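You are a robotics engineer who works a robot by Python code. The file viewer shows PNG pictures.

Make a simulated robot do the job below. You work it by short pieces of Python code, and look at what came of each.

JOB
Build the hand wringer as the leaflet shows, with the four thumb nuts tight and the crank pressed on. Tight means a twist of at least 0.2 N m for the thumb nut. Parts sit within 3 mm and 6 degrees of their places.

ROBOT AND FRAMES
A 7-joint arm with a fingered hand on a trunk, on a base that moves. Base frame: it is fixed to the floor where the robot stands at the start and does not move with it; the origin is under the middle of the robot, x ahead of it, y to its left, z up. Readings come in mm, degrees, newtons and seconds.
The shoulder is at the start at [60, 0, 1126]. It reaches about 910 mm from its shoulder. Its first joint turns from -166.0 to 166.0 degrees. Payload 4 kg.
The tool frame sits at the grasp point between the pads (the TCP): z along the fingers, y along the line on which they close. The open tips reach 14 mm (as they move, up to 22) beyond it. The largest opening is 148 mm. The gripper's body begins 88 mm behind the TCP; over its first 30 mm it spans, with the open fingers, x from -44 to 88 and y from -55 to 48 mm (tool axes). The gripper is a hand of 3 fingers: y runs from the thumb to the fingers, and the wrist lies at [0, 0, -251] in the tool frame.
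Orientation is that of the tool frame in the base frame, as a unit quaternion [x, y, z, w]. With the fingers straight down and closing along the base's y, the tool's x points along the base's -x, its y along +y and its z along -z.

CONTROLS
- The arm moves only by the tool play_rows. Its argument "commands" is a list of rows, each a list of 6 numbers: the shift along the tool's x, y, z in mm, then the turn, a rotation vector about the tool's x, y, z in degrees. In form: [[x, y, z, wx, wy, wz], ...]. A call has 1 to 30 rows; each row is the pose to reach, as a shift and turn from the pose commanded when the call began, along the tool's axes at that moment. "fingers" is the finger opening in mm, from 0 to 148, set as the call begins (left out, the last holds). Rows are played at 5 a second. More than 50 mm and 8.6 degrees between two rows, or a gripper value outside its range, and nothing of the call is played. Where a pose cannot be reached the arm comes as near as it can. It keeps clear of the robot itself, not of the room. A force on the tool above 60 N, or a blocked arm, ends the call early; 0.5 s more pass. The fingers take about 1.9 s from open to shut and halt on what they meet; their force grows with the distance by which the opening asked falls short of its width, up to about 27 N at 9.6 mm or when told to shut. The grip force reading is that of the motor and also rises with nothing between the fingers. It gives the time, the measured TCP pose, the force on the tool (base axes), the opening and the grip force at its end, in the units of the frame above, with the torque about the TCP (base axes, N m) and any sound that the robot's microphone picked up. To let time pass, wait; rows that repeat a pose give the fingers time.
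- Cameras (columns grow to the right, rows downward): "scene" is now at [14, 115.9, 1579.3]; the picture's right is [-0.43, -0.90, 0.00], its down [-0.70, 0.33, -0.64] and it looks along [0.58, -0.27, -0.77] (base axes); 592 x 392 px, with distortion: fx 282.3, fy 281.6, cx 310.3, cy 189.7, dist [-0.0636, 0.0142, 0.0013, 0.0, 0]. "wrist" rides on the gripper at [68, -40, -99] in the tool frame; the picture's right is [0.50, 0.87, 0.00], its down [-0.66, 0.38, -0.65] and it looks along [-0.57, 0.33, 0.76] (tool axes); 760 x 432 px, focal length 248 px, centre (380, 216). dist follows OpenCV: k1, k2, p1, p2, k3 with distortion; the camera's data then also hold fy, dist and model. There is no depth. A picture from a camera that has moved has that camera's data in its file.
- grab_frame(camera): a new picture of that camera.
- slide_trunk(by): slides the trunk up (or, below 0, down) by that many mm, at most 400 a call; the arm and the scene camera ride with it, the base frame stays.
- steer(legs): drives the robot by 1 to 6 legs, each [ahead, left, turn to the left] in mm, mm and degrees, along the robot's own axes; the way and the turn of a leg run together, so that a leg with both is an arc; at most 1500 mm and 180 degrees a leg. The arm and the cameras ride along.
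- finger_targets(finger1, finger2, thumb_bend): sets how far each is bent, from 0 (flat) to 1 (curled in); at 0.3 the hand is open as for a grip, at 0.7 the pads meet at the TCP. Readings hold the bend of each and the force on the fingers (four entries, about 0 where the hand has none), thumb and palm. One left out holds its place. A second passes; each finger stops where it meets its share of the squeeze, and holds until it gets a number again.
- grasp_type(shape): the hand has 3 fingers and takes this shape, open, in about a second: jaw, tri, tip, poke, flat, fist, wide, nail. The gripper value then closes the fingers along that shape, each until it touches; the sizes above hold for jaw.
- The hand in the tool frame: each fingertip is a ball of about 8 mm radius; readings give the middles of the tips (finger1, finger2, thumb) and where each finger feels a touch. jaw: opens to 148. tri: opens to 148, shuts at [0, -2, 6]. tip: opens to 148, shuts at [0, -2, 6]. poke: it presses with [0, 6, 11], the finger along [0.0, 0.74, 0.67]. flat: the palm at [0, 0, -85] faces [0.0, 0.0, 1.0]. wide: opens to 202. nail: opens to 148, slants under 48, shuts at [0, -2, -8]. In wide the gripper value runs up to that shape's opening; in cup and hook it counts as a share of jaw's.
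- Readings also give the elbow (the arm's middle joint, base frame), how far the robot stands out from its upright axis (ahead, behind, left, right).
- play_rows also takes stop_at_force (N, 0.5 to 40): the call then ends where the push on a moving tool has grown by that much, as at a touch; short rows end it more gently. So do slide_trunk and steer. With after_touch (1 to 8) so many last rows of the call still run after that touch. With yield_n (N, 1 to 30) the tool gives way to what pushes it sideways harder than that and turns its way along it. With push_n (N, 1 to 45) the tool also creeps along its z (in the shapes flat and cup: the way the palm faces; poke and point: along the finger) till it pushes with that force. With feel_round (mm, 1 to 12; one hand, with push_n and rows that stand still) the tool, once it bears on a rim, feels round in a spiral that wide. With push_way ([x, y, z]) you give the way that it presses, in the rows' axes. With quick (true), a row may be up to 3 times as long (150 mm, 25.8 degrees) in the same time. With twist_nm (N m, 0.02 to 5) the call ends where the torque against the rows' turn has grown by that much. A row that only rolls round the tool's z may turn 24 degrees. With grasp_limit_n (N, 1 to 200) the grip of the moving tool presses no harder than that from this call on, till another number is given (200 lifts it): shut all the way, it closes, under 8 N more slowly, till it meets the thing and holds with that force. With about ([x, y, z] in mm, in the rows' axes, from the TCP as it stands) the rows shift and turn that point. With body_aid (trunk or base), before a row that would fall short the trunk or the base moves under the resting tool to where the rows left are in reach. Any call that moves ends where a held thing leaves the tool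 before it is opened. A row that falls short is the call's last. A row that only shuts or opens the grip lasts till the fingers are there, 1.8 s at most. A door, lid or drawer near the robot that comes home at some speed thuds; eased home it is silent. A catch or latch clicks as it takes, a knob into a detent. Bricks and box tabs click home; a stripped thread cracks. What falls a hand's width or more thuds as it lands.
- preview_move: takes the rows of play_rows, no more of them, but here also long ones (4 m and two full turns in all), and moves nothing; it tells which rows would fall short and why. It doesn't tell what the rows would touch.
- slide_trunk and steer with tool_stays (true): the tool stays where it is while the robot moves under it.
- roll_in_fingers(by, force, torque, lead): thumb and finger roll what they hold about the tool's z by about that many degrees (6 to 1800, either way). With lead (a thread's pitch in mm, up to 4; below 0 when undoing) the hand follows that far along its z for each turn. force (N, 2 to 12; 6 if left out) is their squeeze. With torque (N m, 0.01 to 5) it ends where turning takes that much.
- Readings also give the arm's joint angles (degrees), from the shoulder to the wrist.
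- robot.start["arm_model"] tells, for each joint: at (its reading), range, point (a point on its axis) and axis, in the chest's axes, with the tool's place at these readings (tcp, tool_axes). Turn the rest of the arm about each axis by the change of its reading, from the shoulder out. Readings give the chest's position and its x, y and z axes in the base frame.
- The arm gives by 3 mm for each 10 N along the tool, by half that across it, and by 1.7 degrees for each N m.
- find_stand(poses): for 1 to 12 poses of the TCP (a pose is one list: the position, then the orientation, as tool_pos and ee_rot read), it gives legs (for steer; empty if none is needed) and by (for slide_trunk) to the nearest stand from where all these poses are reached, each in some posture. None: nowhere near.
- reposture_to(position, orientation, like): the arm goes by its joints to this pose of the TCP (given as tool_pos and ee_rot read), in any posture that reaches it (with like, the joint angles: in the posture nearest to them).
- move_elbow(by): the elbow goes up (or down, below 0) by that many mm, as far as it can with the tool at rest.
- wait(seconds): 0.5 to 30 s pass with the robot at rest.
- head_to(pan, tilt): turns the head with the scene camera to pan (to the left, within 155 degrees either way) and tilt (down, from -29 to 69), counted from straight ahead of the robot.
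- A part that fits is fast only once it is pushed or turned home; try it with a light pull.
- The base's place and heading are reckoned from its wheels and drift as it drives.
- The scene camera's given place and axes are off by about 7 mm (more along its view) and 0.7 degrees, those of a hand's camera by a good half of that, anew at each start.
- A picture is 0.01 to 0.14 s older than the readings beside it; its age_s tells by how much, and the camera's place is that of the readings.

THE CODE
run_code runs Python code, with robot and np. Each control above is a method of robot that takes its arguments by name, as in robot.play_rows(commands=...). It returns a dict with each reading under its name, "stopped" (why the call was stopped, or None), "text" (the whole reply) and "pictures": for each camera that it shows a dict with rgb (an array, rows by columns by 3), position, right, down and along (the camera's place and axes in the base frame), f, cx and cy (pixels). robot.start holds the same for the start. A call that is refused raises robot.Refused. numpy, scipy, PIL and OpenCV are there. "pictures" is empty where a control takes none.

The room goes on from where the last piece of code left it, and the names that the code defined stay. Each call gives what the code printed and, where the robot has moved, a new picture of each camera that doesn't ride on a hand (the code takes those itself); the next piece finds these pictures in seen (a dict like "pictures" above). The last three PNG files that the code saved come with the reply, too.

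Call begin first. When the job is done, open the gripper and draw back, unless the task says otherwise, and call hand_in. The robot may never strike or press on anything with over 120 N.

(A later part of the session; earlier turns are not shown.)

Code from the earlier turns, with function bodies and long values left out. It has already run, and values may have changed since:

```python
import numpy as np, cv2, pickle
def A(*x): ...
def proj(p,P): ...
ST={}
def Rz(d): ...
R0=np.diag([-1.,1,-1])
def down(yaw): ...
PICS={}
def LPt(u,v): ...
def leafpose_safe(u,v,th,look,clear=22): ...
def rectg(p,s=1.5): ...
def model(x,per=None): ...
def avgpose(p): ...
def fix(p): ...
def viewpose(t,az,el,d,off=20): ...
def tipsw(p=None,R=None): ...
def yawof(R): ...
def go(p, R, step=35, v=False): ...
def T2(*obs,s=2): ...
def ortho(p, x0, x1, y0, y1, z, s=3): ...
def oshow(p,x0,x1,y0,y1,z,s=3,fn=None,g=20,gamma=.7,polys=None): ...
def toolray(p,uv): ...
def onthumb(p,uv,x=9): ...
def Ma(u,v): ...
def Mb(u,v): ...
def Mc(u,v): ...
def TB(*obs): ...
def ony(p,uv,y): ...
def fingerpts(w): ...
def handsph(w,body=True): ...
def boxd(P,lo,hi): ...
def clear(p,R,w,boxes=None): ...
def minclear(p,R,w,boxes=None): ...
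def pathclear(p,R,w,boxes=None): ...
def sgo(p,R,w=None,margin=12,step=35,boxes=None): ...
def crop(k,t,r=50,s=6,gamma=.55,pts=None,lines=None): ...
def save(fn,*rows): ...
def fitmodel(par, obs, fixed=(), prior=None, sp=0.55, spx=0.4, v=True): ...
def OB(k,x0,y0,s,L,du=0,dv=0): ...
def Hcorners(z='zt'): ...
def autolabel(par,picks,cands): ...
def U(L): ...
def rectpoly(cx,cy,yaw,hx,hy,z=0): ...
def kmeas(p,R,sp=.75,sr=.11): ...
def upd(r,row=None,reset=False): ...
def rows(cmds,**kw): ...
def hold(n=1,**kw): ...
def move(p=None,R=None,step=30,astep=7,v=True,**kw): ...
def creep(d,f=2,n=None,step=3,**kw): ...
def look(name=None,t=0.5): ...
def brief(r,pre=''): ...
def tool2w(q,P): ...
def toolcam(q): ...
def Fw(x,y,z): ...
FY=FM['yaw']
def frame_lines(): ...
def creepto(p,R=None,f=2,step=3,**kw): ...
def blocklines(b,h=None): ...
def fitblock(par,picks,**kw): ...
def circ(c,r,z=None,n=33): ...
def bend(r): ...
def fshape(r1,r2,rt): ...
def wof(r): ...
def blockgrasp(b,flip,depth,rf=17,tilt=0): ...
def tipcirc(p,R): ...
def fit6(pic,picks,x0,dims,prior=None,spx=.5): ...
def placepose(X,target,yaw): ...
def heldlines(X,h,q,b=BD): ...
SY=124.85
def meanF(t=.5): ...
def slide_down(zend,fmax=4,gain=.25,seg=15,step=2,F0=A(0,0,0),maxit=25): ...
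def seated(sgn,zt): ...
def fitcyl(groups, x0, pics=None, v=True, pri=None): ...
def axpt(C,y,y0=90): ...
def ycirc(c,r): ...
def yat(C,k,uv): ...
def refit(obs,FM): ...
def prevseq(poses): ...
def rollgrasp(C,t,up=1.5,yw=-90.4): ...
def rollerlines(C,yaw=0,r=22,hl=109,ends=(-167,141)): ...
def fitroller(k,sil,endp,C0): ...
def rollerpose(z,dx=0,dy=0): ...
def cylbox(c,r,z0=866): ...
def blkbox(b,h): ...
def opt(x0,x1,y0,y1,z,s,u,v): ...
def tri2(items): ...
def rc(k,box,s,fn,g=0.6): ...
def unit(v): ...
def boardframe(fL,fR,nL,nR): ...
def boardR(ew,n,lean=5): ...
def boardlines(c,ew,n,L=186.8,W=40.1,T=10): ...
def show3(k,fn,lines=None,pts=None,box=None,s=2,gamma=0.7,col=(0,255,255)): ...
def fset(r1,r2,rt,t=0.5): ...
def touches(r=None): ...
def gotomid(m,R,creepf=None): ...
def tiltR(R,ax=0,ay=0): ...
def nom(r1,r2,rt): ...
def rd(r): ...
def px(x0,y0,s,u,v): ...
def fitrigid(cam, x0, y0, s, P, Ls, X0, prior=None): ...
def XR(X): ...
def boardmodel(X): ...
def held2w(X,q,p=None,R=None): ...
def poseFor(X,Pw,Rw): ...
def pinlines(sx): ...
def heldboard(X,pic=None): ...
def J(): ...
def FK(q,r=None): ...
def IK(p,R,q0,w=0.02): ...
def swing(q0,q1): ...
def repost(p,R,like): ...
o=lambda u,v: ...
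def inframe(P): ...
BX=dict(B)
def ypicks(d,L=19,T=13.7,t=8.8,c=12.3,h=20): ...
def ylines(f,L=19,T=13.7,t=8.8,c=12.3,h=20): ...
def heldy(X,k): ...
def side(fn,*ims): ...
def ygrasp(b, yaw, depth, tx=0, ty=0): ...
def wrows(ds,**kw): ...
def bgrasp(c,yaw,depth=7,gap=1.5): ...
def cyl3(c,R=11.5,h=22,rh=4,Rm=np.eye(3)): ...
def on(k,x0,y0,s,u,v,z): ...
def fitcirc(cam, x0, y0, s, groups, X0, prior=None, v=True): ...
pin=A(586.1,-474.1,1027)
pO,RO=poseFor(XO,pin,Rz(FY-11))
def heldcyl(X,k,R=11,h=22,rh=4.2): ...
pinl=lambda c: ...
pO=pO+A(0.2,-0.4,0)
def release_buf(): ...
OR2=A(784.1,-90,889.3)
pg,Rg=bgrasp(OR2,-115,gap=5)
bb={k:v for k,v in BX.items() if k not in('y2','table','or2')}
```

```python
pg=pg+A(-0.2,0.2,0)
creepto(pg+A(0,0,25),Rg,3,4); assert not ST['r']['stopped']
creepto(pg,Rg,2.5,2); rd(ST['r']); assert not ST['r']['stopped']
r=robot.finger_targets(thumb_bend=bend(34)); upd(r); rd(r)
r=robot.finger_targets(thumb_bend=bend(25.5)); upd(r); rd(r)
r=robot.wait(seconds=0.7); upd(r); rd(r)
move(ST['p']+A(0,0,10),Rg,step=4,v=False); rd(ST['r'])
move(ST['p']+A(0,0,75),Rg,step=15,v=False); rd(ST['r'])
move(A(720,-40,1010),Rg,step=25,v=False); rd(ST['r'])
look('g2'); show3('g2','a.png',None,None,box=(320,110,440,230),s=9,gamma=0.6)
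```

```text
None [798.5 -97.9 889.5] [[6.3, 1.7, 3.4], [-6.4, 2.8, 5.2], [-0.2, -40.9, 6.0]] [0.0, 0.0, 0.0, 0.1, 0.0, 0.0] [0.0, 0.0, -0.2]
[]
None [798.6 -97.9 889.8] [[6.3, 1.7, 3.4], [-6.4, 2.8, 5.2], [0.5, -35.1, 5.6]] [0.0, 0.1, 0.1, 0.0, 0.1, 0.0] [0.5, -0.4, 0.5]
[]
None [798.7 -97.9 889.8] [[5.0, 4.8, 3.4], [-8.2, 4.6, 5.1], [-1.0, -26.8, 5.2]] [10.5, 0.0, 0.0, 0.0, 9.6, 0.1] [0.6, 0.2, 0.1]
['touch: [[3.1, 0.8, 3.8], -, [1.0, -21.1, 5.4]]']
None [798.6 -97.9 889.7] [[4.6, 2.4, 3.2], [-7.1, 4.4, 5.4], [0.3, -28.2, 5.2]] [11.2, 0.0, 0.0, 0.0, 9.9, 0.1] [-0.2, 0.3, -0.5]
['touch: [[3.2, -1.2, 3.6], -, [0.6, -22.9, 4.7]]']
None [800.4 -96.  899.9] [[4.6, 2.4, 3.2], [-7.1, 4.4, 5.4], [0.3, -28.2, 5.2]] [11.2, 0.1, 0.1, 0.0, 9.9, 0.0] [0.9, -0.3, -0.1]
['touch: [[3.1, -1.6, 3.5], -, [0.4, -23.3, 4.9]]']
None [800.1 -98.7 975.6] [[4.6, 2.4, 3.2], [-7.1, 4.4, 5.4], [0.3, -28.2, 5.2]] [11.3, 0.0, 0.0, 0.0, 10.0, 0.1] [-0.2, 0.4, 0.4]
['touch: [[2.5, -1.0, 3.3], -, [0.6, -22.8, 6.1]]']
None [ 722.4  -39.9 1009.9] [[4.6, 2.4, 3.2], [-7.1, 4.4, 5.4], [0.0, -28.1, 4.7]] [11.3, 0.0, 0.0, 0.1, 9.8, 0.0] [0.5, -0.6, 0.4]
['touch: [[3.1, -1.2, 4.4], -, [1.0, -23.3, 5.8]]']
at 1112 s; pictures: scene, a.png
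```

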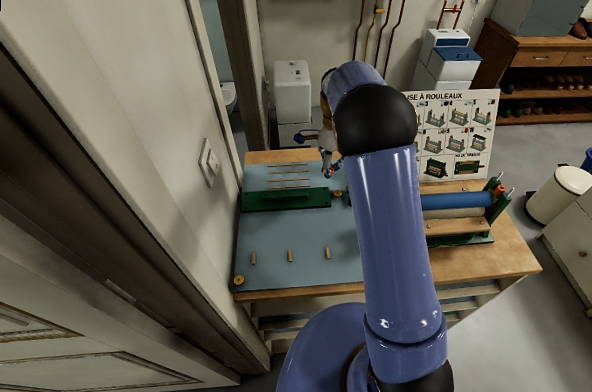

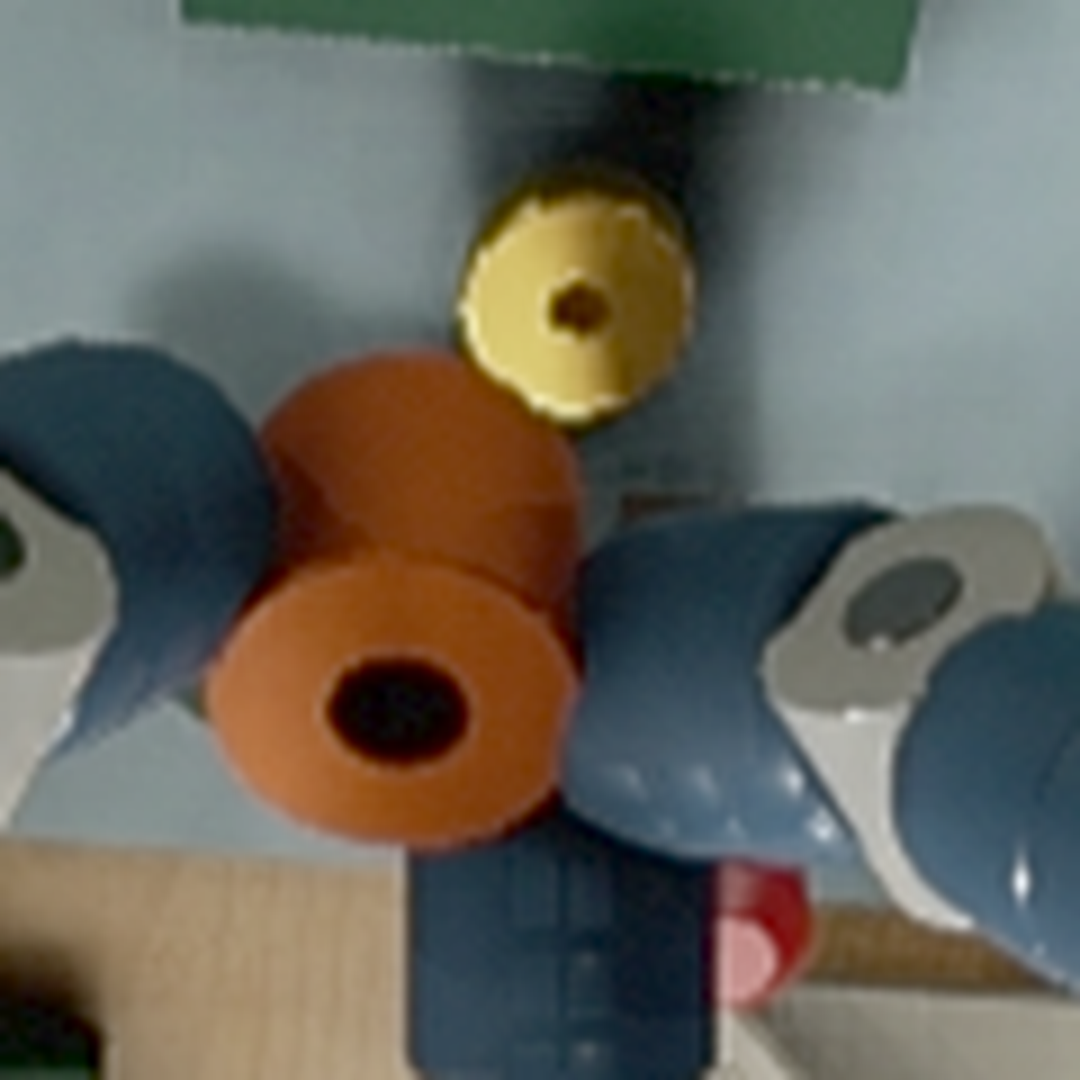

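```python
cam=toolcam(PICS['g2'])
G=[(11,0,[(390,552),(207,700),(410,850),(578,695),(270,585),(510,590),(270,805)]),(4.2,0,[(327,710),(470,712),(398,655),(398,767)]),(11,-22,[(420,347),(300,387),(350,358),(575,470)])]
XO=fitcirc(cam,320,110,9,G,A(0,-12,0,0,0),prior=A(0,0,0.5,0,0))
pinL=(on('g5',310,60,7,0,0,1014)*0+Fw(0,SY,1027))+A(0.5,-0.3,0)
pO,RO=poseFor(XO,pinL,Rz(FY-180+6)); print(pO,RO[:,2],yawof(RO))
for t in ST['r']['fingertips']: print(inframe(pO+RO@A(*t))-A(0,SY,0))
move(A(660,-120,1100),down(-150),step=30,v=False)
move(pO+A(0,0,85),RO,step=25,v=False); J()
move(pO+A(0,0,50),RO,step=12,v=False); print(ST['p']-pO,ST['mp']-pO)
creepto(pO+A(0,0,38),RO,3,3); print(ST['p']-pO,ST['mp']-pO); rd(ST['r'])
look('g3')
show3('g3','a.png',heldcyl(XO,'g3')+pinl(pinL)+frame_lines(),None,box=(320,80,460,240),s=7,gamma=0.6)
```

```text
X [  0.34 -12.09  -0.53  -1.56   3.05] 
res [ 0.16  0.03 -0.02 -0.5   0.11 -0.09 -0.2  -0.32  0.29 -0.22  0.13  0.37 -0.33  0.02 -0.31  0.   -0.   -0.27 -0.    0.  ] 
sd [0.23 0.11 0.38 0.42 0.42]
[ 591.27 -236.96 1027.84] [-0.05 -0.03 -1.  ] -174.98925219137212
[   6.8   -14.27 1024.47]
[  -4.72  -17.54 1022.95]
[  -1.05   15.53 1022.39]
joints [ -7.  17. -35.  96.   7.  72.  56.] turn [160.0, -240.0] elbow [ 327.  -72. 1438.]
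[ 0.22 -0.08 49.34] [ 0.63 -0.24 48.06]
[-0.02  0.15 38.29] [-0.07  0.56 39.06]
None [ 591.2 -236.4 1066.9] [[4.6, 2.4, 3.2], [-7.1, 4.4, 5.4], [0.0, -28.1, 4.7]] [11.3, 0.1, 0.0, 0.0, 9.7, 0.0] [0.3, -0.1, 0.2]
['touch: [[2.8, -1.4, 3.8], -, [0.7, -23.6, 5.4]]']
at 1118 s; pictures: scene, a.png
```

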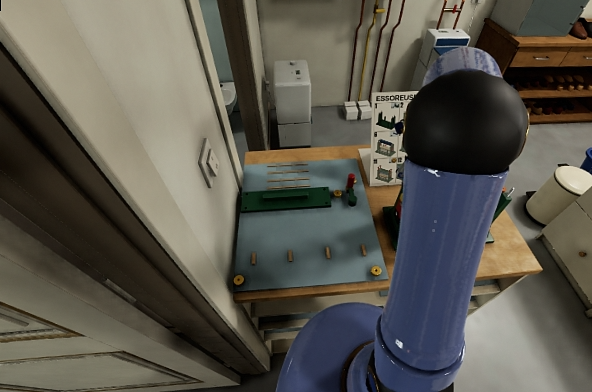

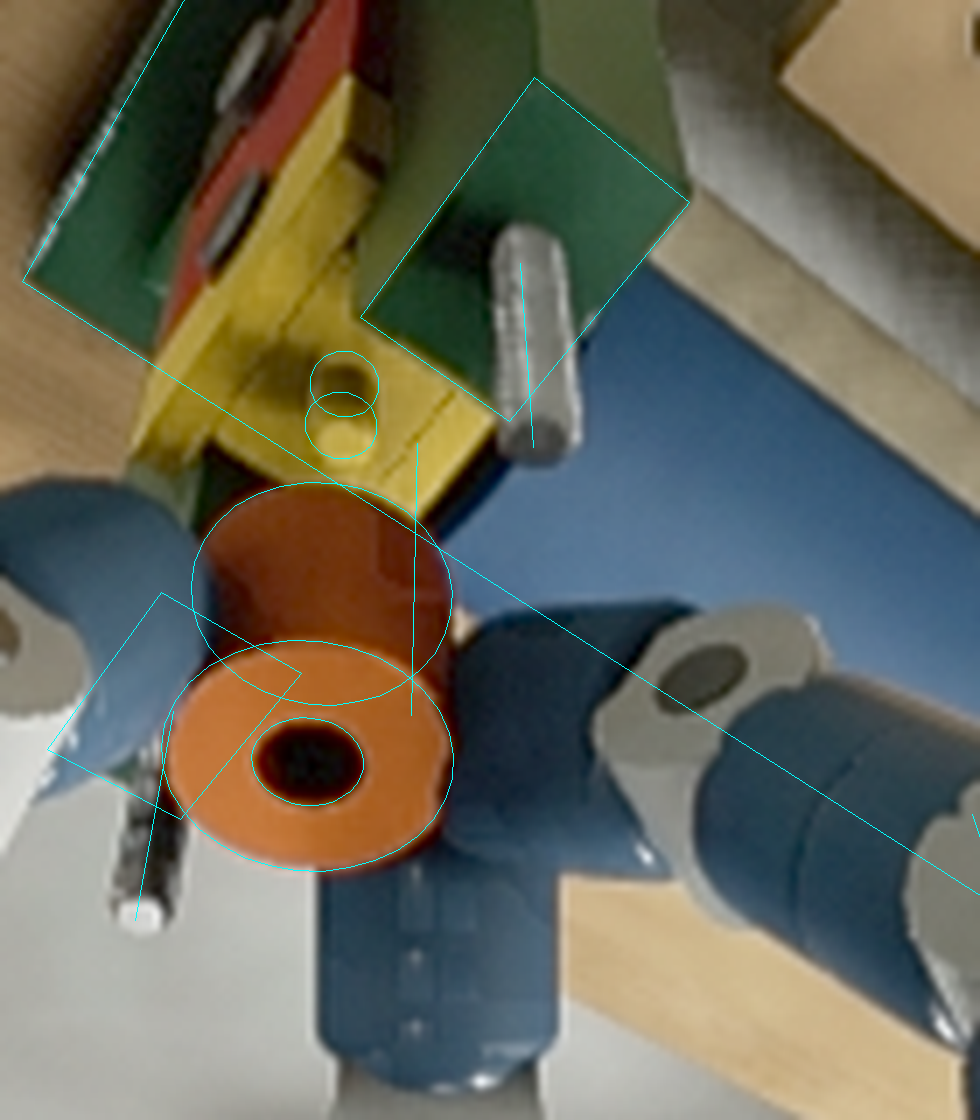

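```python
pt=on('g3',320,80,7,342,443,1014.8); pb=on('g3',320,80,7,345,394,1005.3); print(pt,pb,pinL)
tg=(pt+pb)/2; d=A(tg[0]-pinL[0],tg[1]-pinL[1],0)*0.8; print(d)
pO=pO+d
creepto(pO+A(0,0,14),RO,2.5,2); rd(ST['r']); print(ST['p']-pO,ST['mp']-pO)
if not ST['r']['stopped']:
    creepto(pO+A(0,0,-3),RO,2.5,1.5); rd(ST['r']); print(ST['p']-pO,ST['mp']-pO)
look('g4'); show3('g4','a.png',None,None,box=(320,80,460,240),s=6,gamma=0.6)
```

```text
[ 589.01 -225.69 1014.8 ] [ 589.15 -225.48 1005.3 ] [ 589.85 -224.97 1027.  ]
[-0.61 -0.49  0.  ]
None [ 591.  -238.  1041.7] [[4.6, 2.4, 3.2], [-7.1, 4.4, 5.4], [0.0, -28.1, 4.7]] [11.2, 0.0, 0.1, 0.0, 9.9, 0.0] [-0.6, 0.0, 0.7]
['touch: [[2.8, -0.8, 2.9], -, [0.7, -23.1, 6.3]]']
[ 0.07 -0.11 13.97] [ 0.35 -0.55 13.86]
stopped in row 12: the force on the tool changed by as much as was asked; the commanded pose now lies on the row's line, as far along as the tool got [ 589.3 -238.  1027.1] [[4.6, 2.4, 3.2], [-7.1, 4.4, 5.4], [0.0, -28.1, 4.7]] [11.8, 0.1, 0.0, 0.0, 10.3, 0.0] [-0.1, -0.4, 1.4]
['touch: [[3.5, -0.8, 3.7], -, [1.9, -23.0, 2.8]]']
[-1.35 -0.55 -0.74] [-1.35 -0.55 -0.74]
at 1125 s; pictures: scene, a.png
```

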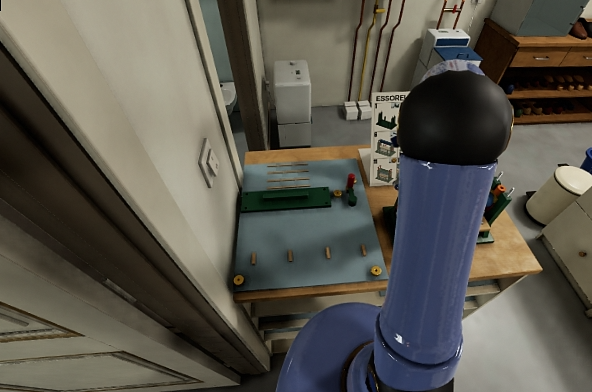

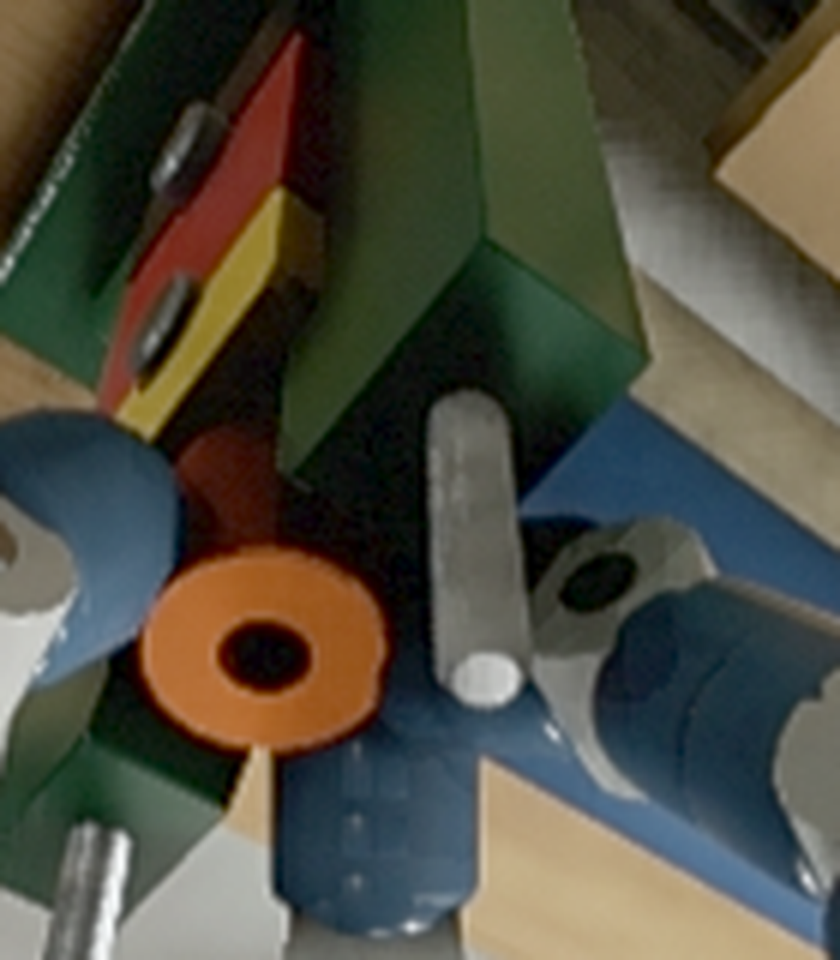

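```python
release_buf()
r=robot.grasp_type(shape='jaw'); upd(r)
sgo(A(600,-120,1105),down(-205),148,boxes=BX)
pv,Rv=viewpose(Fw(0,SY,985),-90,25,170); print(pv,Rv[:,2],minclear(pv,Rv,148,BX))
print(prevseq([(pv,Rv)]))
```

```text
None [ 589.3 -238.  1026.7] [[8.1, 3.7, 5.5], [-6.6, 4.1, 6.6], [0.1, -41.5, 6.2]] [0.1, 0.0, 0.1, 0.0, 0.1, 0.0] [-0.9, 0.0, 0.8]
[]
None [ 591.7 -242.4 1027.4] [[8.1, 3.7, 5.5], [-7.1, 3.1, 5.8], [0.1, -41.5, 6.2]] [0.0, 0.1, 0.1, 0.0, 0.0, 0.1] [-0.3, -0.6, 1.4]
[]
None [ 590.3 -242.6 1097.5] [[8.1, 3.7, 5.5], [-7.1, 3.1, 5.8], [0.1, -41.5, 6.2]] [0.0, 0.1, 0.0, 0.1, 0.1, 0.0] [0.1, 0.0, -0.4]
[]
[ 589.61 -197.08 1040.83] [ 0.   -0.7  -0.72] (32.1, 'frameL')
every row is in reach
at 1134 s; pictures: scene
```

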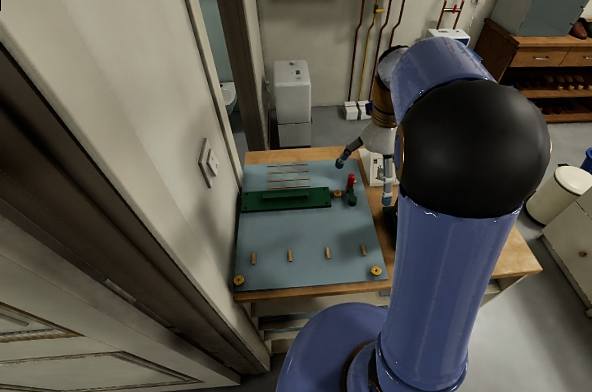

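```python
sgo(pv+A(0,40,40),Rv,148,boxes=BX); sgo(pv,Rv,148,boxes=BX); J(); look('v0')
ls=frame_lines()+sl(1005,1)+cyl3(Fw(0,SY,1027),11,22,4.2)
c=proj(PICS['v0'],Fw(0,SY,985)); bx=(int(c[0]-80),int(c[1]-110),int(c[0]+80),int(c[1]+130))
side('a.png',show3('v0',None,None,None,box=bx,s=4,gamma=0.55),show3('v0',None,ls,None,box=bx,s=4,gamma=0.55))
```

```text
joints [-30.  22. -28. 117. -43.  56.  63.] turn [200.0, -240.0] elbow [ 341.   -6. 1425.]
at 1139 s; pictures: scene, a.png
```

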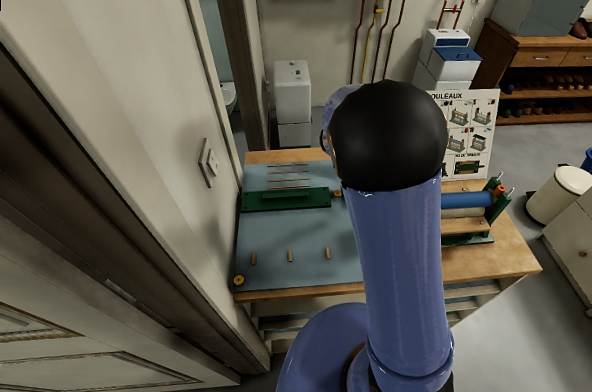

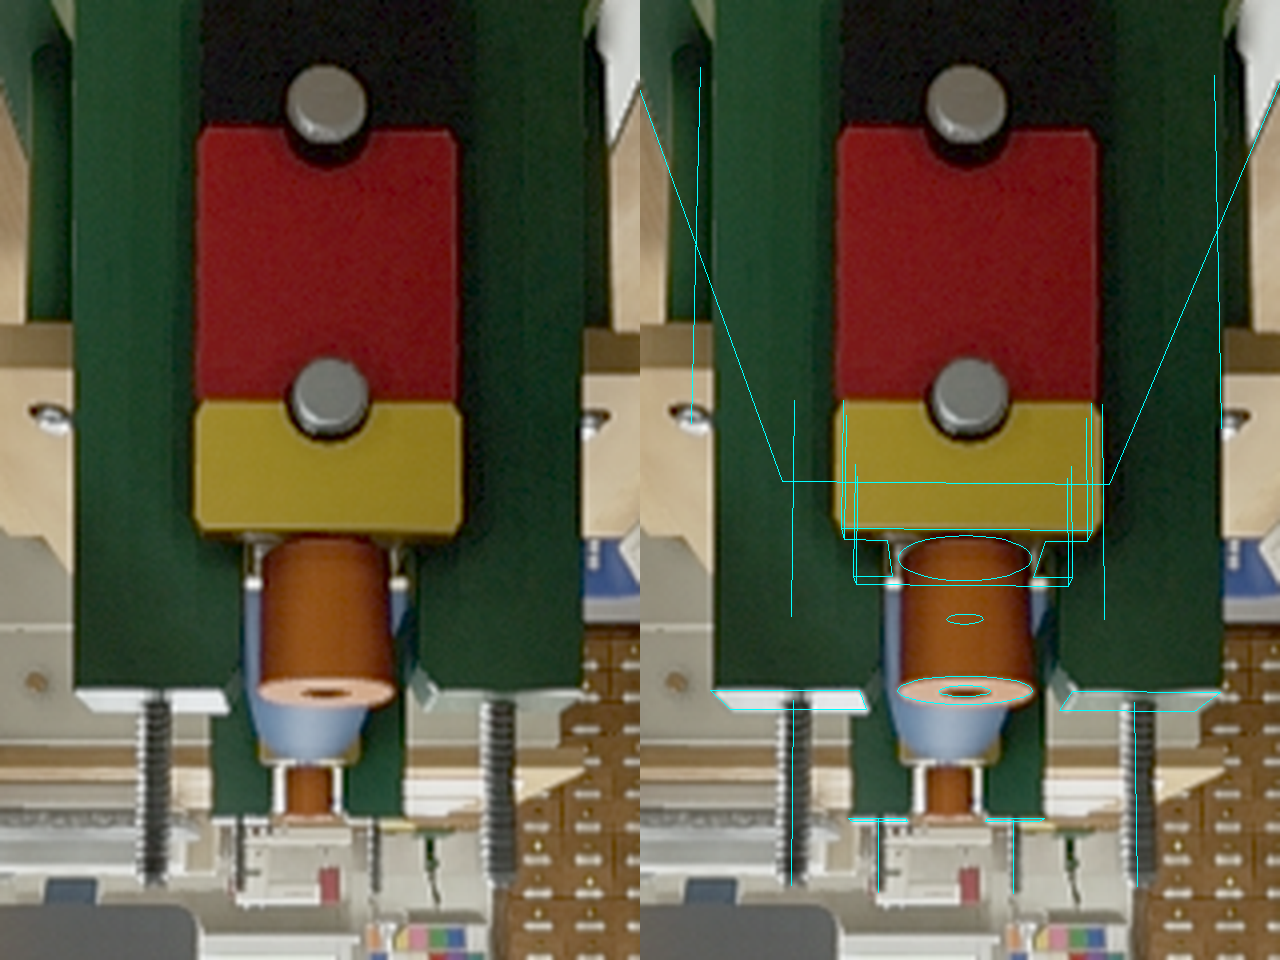

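```python
BX.pop('y2',None); BX.pop('or2',None)
show3('v0','c.png',None,None,box=(bx[0]+20,bx[1]+165,bx[0]+140,bx[1]+230),s=12,gamma=0.7)
sgo(pv+A(0,50,50),Rv,148,boxes=BX)
sgo(A(680,40,1060),down(-150),148,boxes=BX); J()
sgo(A(700,90,1010),down(-120),148,boxes=BX); J(); look('p0')
sgo(A(700,60,1030),down(-40),148,boxes=BX); J()
sgo(A(715,85,1000),down(20),148,boxes=BX); J(); look('p1')
oshow(PICS['p0'],660,780,-70,260,882,4,'a.png',g=10)
oshow(PICS['p1'],660,780,-70,260,882,4,'b.png',g=10)
```

```text
joints [-24.  28. -16.  86.   8.  67.  67.] turn [140.0, -290.0] elbow [ 374.   -2. 1405.]
joints [-23.  36.  -8.  82.   5.  63.  44.] turn [160.0, -250.0] elbow [ 405.   16. 1376.]
joints [ -9.  32.   7.  84.  -4.  64. -33.] turn [240.0, -170.0] elbow [ 402.  -30. 1390.]
joints [ -4.  40.  20.  79. -14.  64. -84.] turn [300.0, -110.0] elbow [ 436.  -37. 1364.]
at 1149 s; pictures: scene, c.png, a.png, b.png
```

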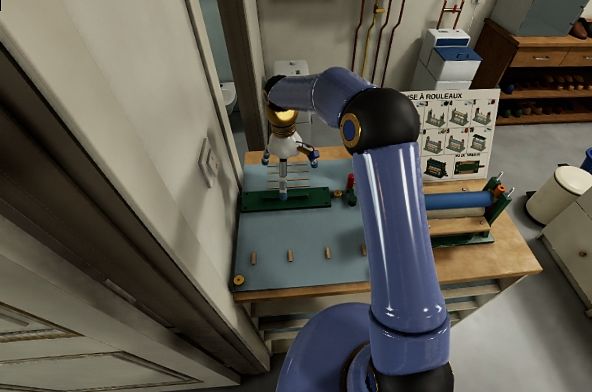

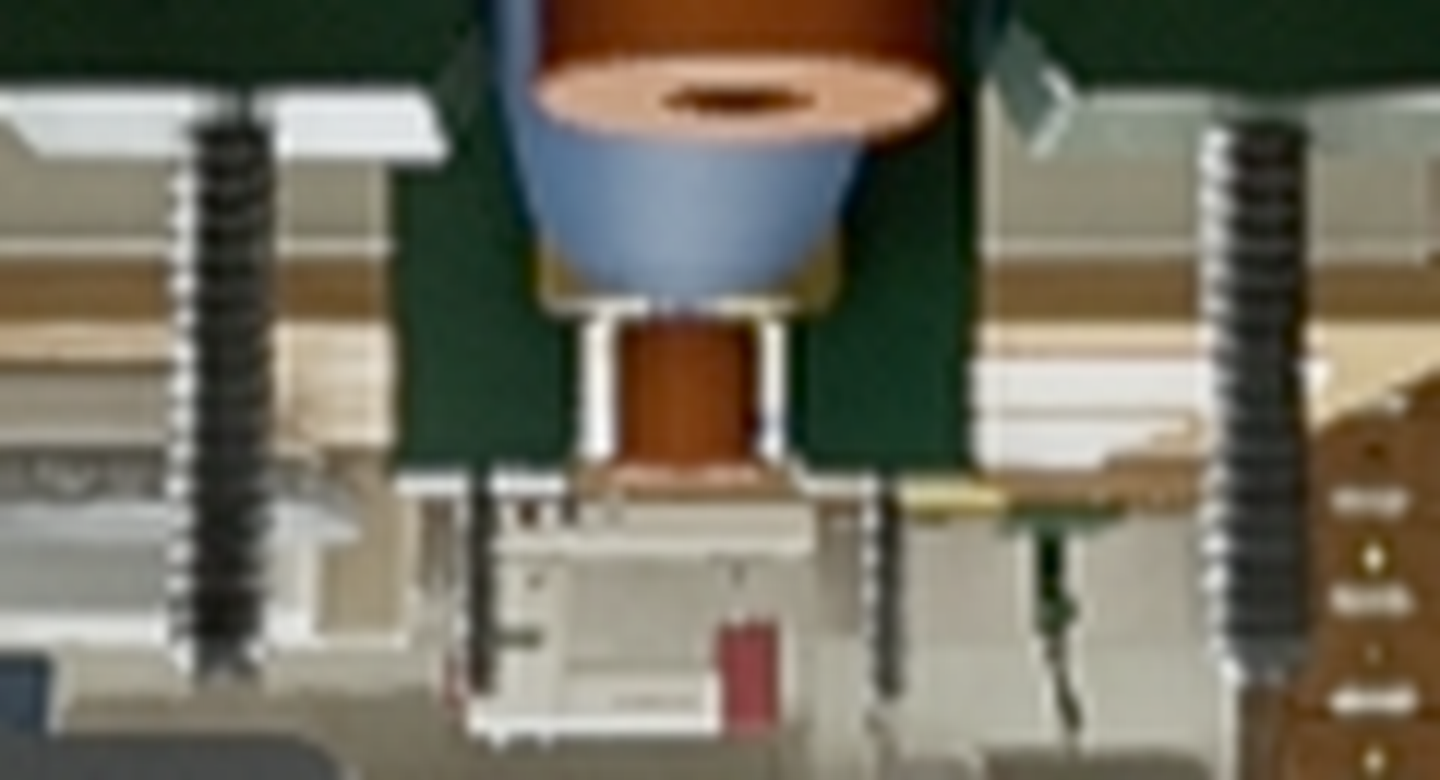

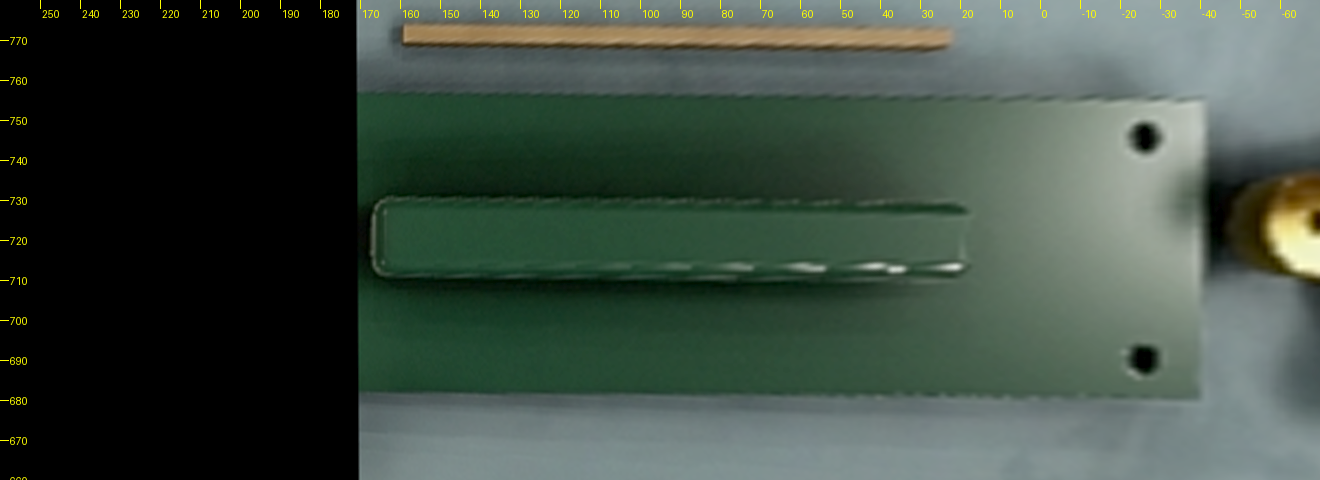

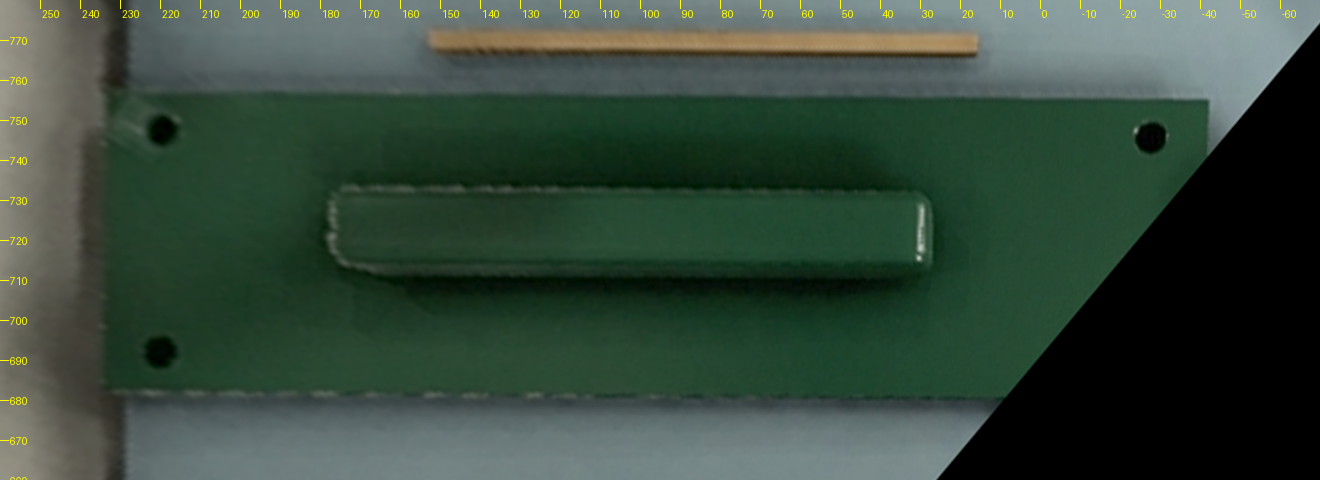

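```python
cP=A(719.2,96.8,880); yP=-0.42
def platelines(f):
    out=[[f((a*138,b*37.8,0)) for a,b in [(1,1),(1,-1),(-1,-1),(-1,1),(1,1)]]]
    out.append([f((a*70,b*10,16)) for a,b in [(1,1),(1,-1),(-1,-1),(-1,1),(1,1)]])
    for a in (1,-1):
        for b in (1,-1): out.append([f((a*124.8+4*np.cos(t),b*27.9+4*np.sin(t),0)) for t in np.linspace(0,6.283,17)])
    return out
Rp=Rz(yP-90); Rg=Rp@R0
pg=cP+A(0,0,890-880)-Rg@A(0,-5,6); print(pg)
sgo(A(715,85,1000),down(-50),148,boxes=BX)
r=robot.play_rows(commands=[[0,0,0,0,0,0]],grasp_limit_n=200); upd(r)
fset(34,34,27,1.2)
sgo(pg+A(0,0,40),Rg,80,boxes=BX); J(); look('g0')
show3('g0','a.png',platelines(lambda q:cP+Rp@A(*q)),None,box=(200,0,640,340),s=3,gamma=0.5,col=(255,0,255))
```

```text
[724.2   96.76 896.  ]
tips [[30.7, 18.7, 5.8], [-30.5, 17.9, 5.9], [0.7, -27.6, 5.7]] F [0.1, 0.1, 0.0, 0.0, 0.0, 0.0] [-0.1, 0.4, -0.5]
joints [-20.  45.  -4.  79.   3.  56.  15.] turn [190.0, -220.0] elbow [ 446.   18. 1336.]
at 1156 s; pictures: scene, a.png
```

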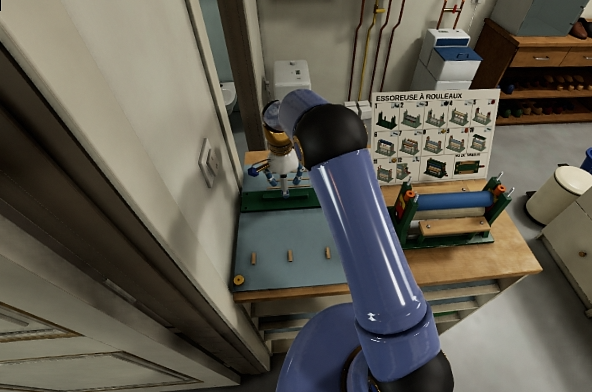

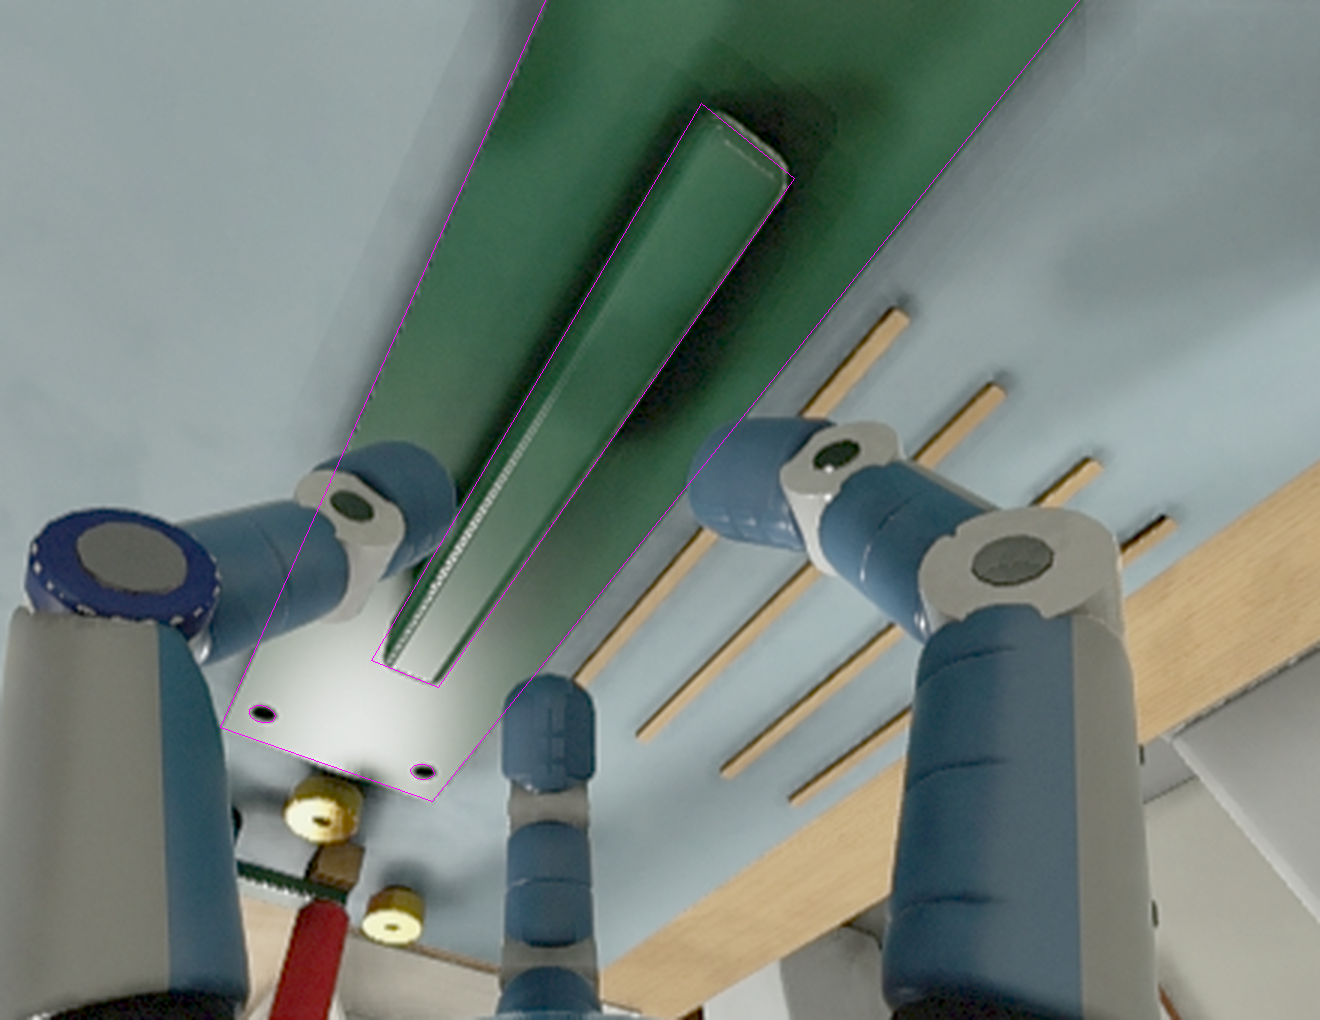

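```python
pg=cP+A(0,0,891-880)-Rg@A(0,-4.6,6)
move(pg+A(0,0,20),Rg,step=10,v=False)
creepto(pg,Rg,2.5,2); rd(ST['r']); assert not ST['r']['stopped']
fset(27,27,22,0.5); touches()
fset(19,19,8,0.7); touches()
for dz in (2,3,6):
    wrows([(0,0,dz/2),(0,0,dz),(0,0,dz),(0,0,dz)]); rd(ST['r']); print(ST['r']['wrist_torque'])
    if ST['r']['stopped']: break
look('g1'); show3('g1','a.png',None,None,box=(200,0,640,340),s=3,gamma=0.5,col=(255,0,255))
```

```text
None [722.9  96.3 896.8] [[30.7, 18.7, 5.8], [-30.5, 17.9, 5.9], [0.7, -27.6, 5.7]] [0.0, 0.0, 0.1, 0.0, 0.0, 0.1] [-0.5, 0.9, 1.1]
[]
tips [[24.9, 13.9, 5.5], [-23.8, 14.6, 5.7], [-0.2, -22.9, 5.5]] F [0.0, 0.1, 0.1, 0.0, 0.0, 0.2] [0.1, 0.0, -0.2]
[]
tips [[17.4, 13.3, 7.5], [-15.9, 12.6, 6.8], [0.0, -14.0, 8.6]] F [12.0, 12.2, 0.0, 0.0, 28.0, 0.1] [-3.7, -0.7, 3.4]
['touch: [[17.3, 7.9, 7.8], [-15.6, 7.6, 7.5], [-0.4, -9.8, 10.3]]']
None [723.3  95.5 898.4] [[17.4, 13.3, 7.5], [-15.9, 12.6, 6.8], [0.0, -14.0, 8.6]] [12.5, 12.5, 0.1, 0.0, 25.8, 0.0] [0.5, 0.1, -3.2]
['touch: [[16.7, 8.0, 7.0], [-16.2, 8.1, 7.4], [0.4, -10.2, 8.7]]']
[0.02, 0.02, 0.01]
None [724.9  97.4 899.4] [[17.4, 13.3, 7.5], [-17.0, 12.3, 6.8], [0.0, -14.0, 8.6]] [12.3, 12.1, 0.1, 0.1, 24.6, 0.1] [-0.3, -0.1, -8.2]
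['touch: [[17.4, 8.1, 6.6], [-17.1, 8.0, 7.3], [0.8, -9.4, 8.6]]']
[-0.01, 0.01, -0.03]
None [724.9  97.1 909.4] [[17.4, 13.3, 7.5], [-17.0, 12.3, 6.8], [0.0, -14.0, 8.6]] [12.3, 12.1, 0.1, 0.0, 24.5, 0.0] [-0.8, 0.4, -7.2]
['touch: [[17.0, 8.3, 6.9], [-16.2, 7.6, 7.9], [-0.1, -9.8, 8.0]]']
[-0.02, 0.02, 0.0]
at 1166 s; pictures: scene, a.png
```

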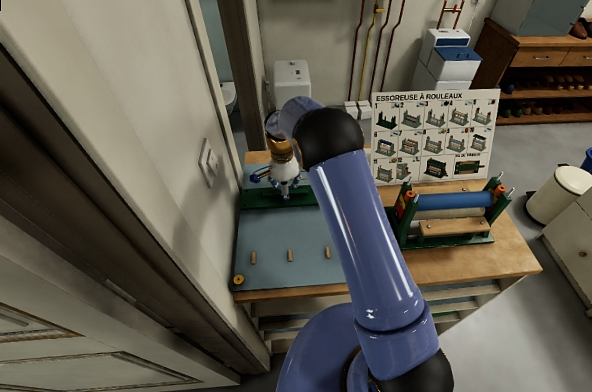

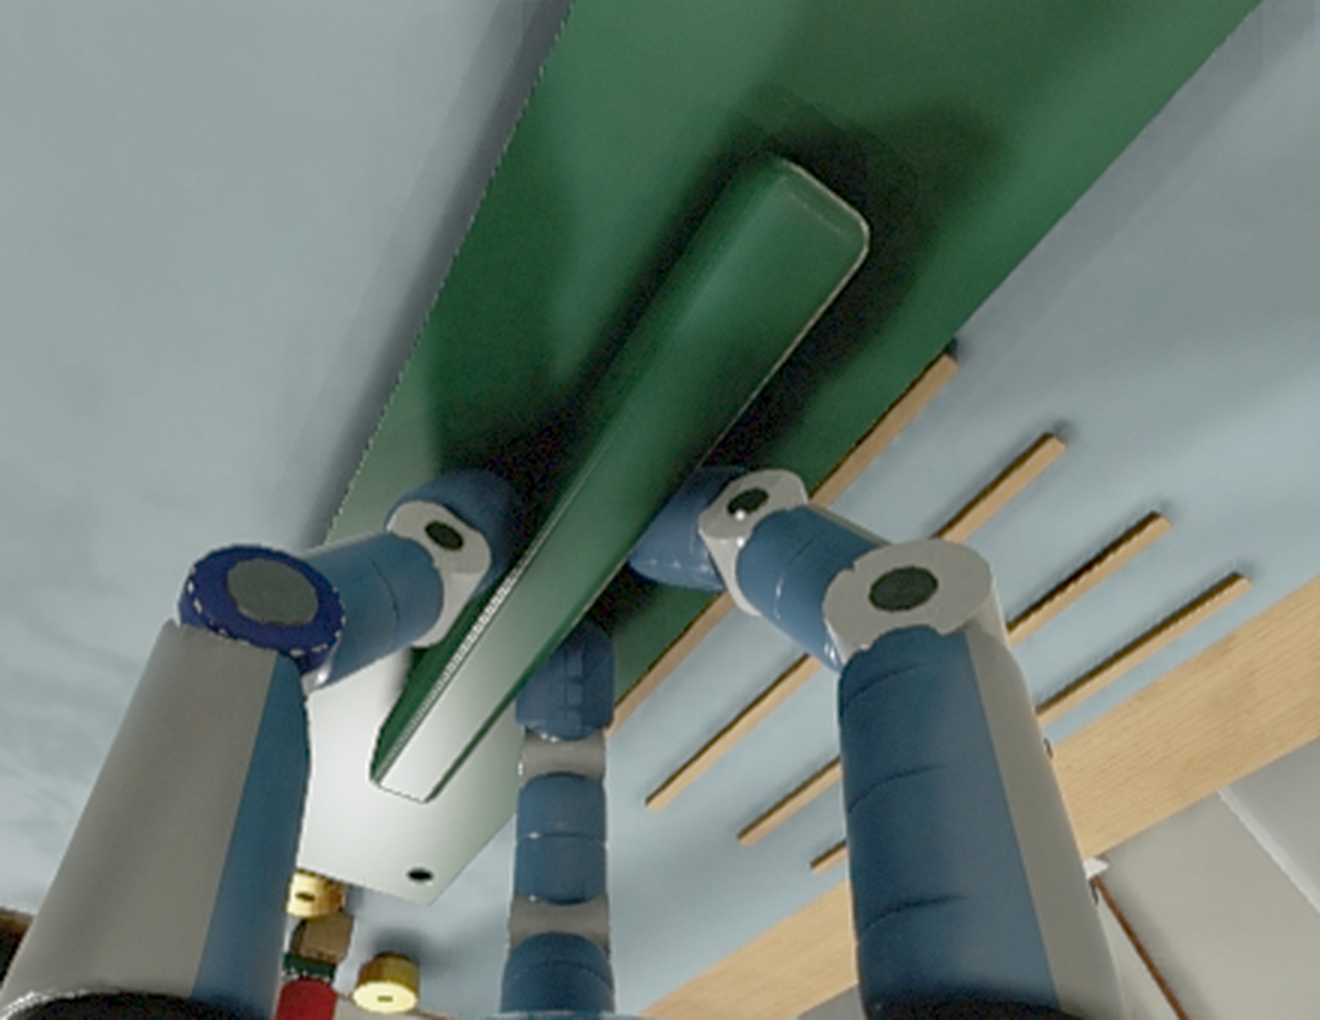

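```python
ST['F0']=A(0,0,-7.5)
upd(ST['r'],reset=True)
move(A(724,90,960),Rg,step=10,v=False); rd(ST['r'])
move(A(690,60,1020),Rg,step=15,v=False); rd(ST['r'])
move(A(630,30,1060),Rg,step=15,v=False); rd(ST['r']); J(); print(ST['r']['wrist_torque'])
look('g2')
show3('g2','a.png',None,None,box=(340,0,640,200),s=4.5,gamma=0.5)
show3('g2','b.png',None,None,box=(280,170,420,320),s=8,gamma=0.6)
```

```text
None [723.2  88.2 959.2] [[17.4, 13.3, 7.5], [-16.1, 12.2, 6.6], [0.0, -14.0, 8.6]] [12.0, 11.9, 0.0, 0.1, 24.4, 0.0] [0.4, 0.1, -7.3]
['touch: [[17.2, 8.6, 6.8], [-15.6, 8.2, 8.1], [0.1, -9.7, 9.3]]']
None [ 689.1   59.1 1020.2] [[17.3, 14.4, 7.3], [-16.1, 12.2, 6.6], [0.0, -14.0, 8.6]] [12.2, 11.9, 0.0, 0.0, 24.3, 0.0] [-0.2, 0.7, -8.0]
['touch: [[17.4, 8.0, 7.1], [-15.2, 7.8, 8.2], [-0.3, -10.0, 8.6]]']
None [ 629.4   30.1 1059.5] [[16.5, 14.0, 7.4], [-16.1, 12.2, 6.6], [0.0, -14.0, 8.6]] [12.2, 11.6, 0.0, 0.0, 24.2, 0.0] [0.1, -0.5, -7.7]
['touch: [[15.6, 8.0, 7.0], [-16.5, 7.5, 8.6], [-0.6, -10.2, 8.3]]']
joints [-17.  19.  -5. 100.   2.  62.  12.] turn [210.0, -240.0] elbow [ 330.  -29. 1432.]
[-0.02, 0.02, -0.01]
at 1172 s; pictures: scene, a.png, b.png
```

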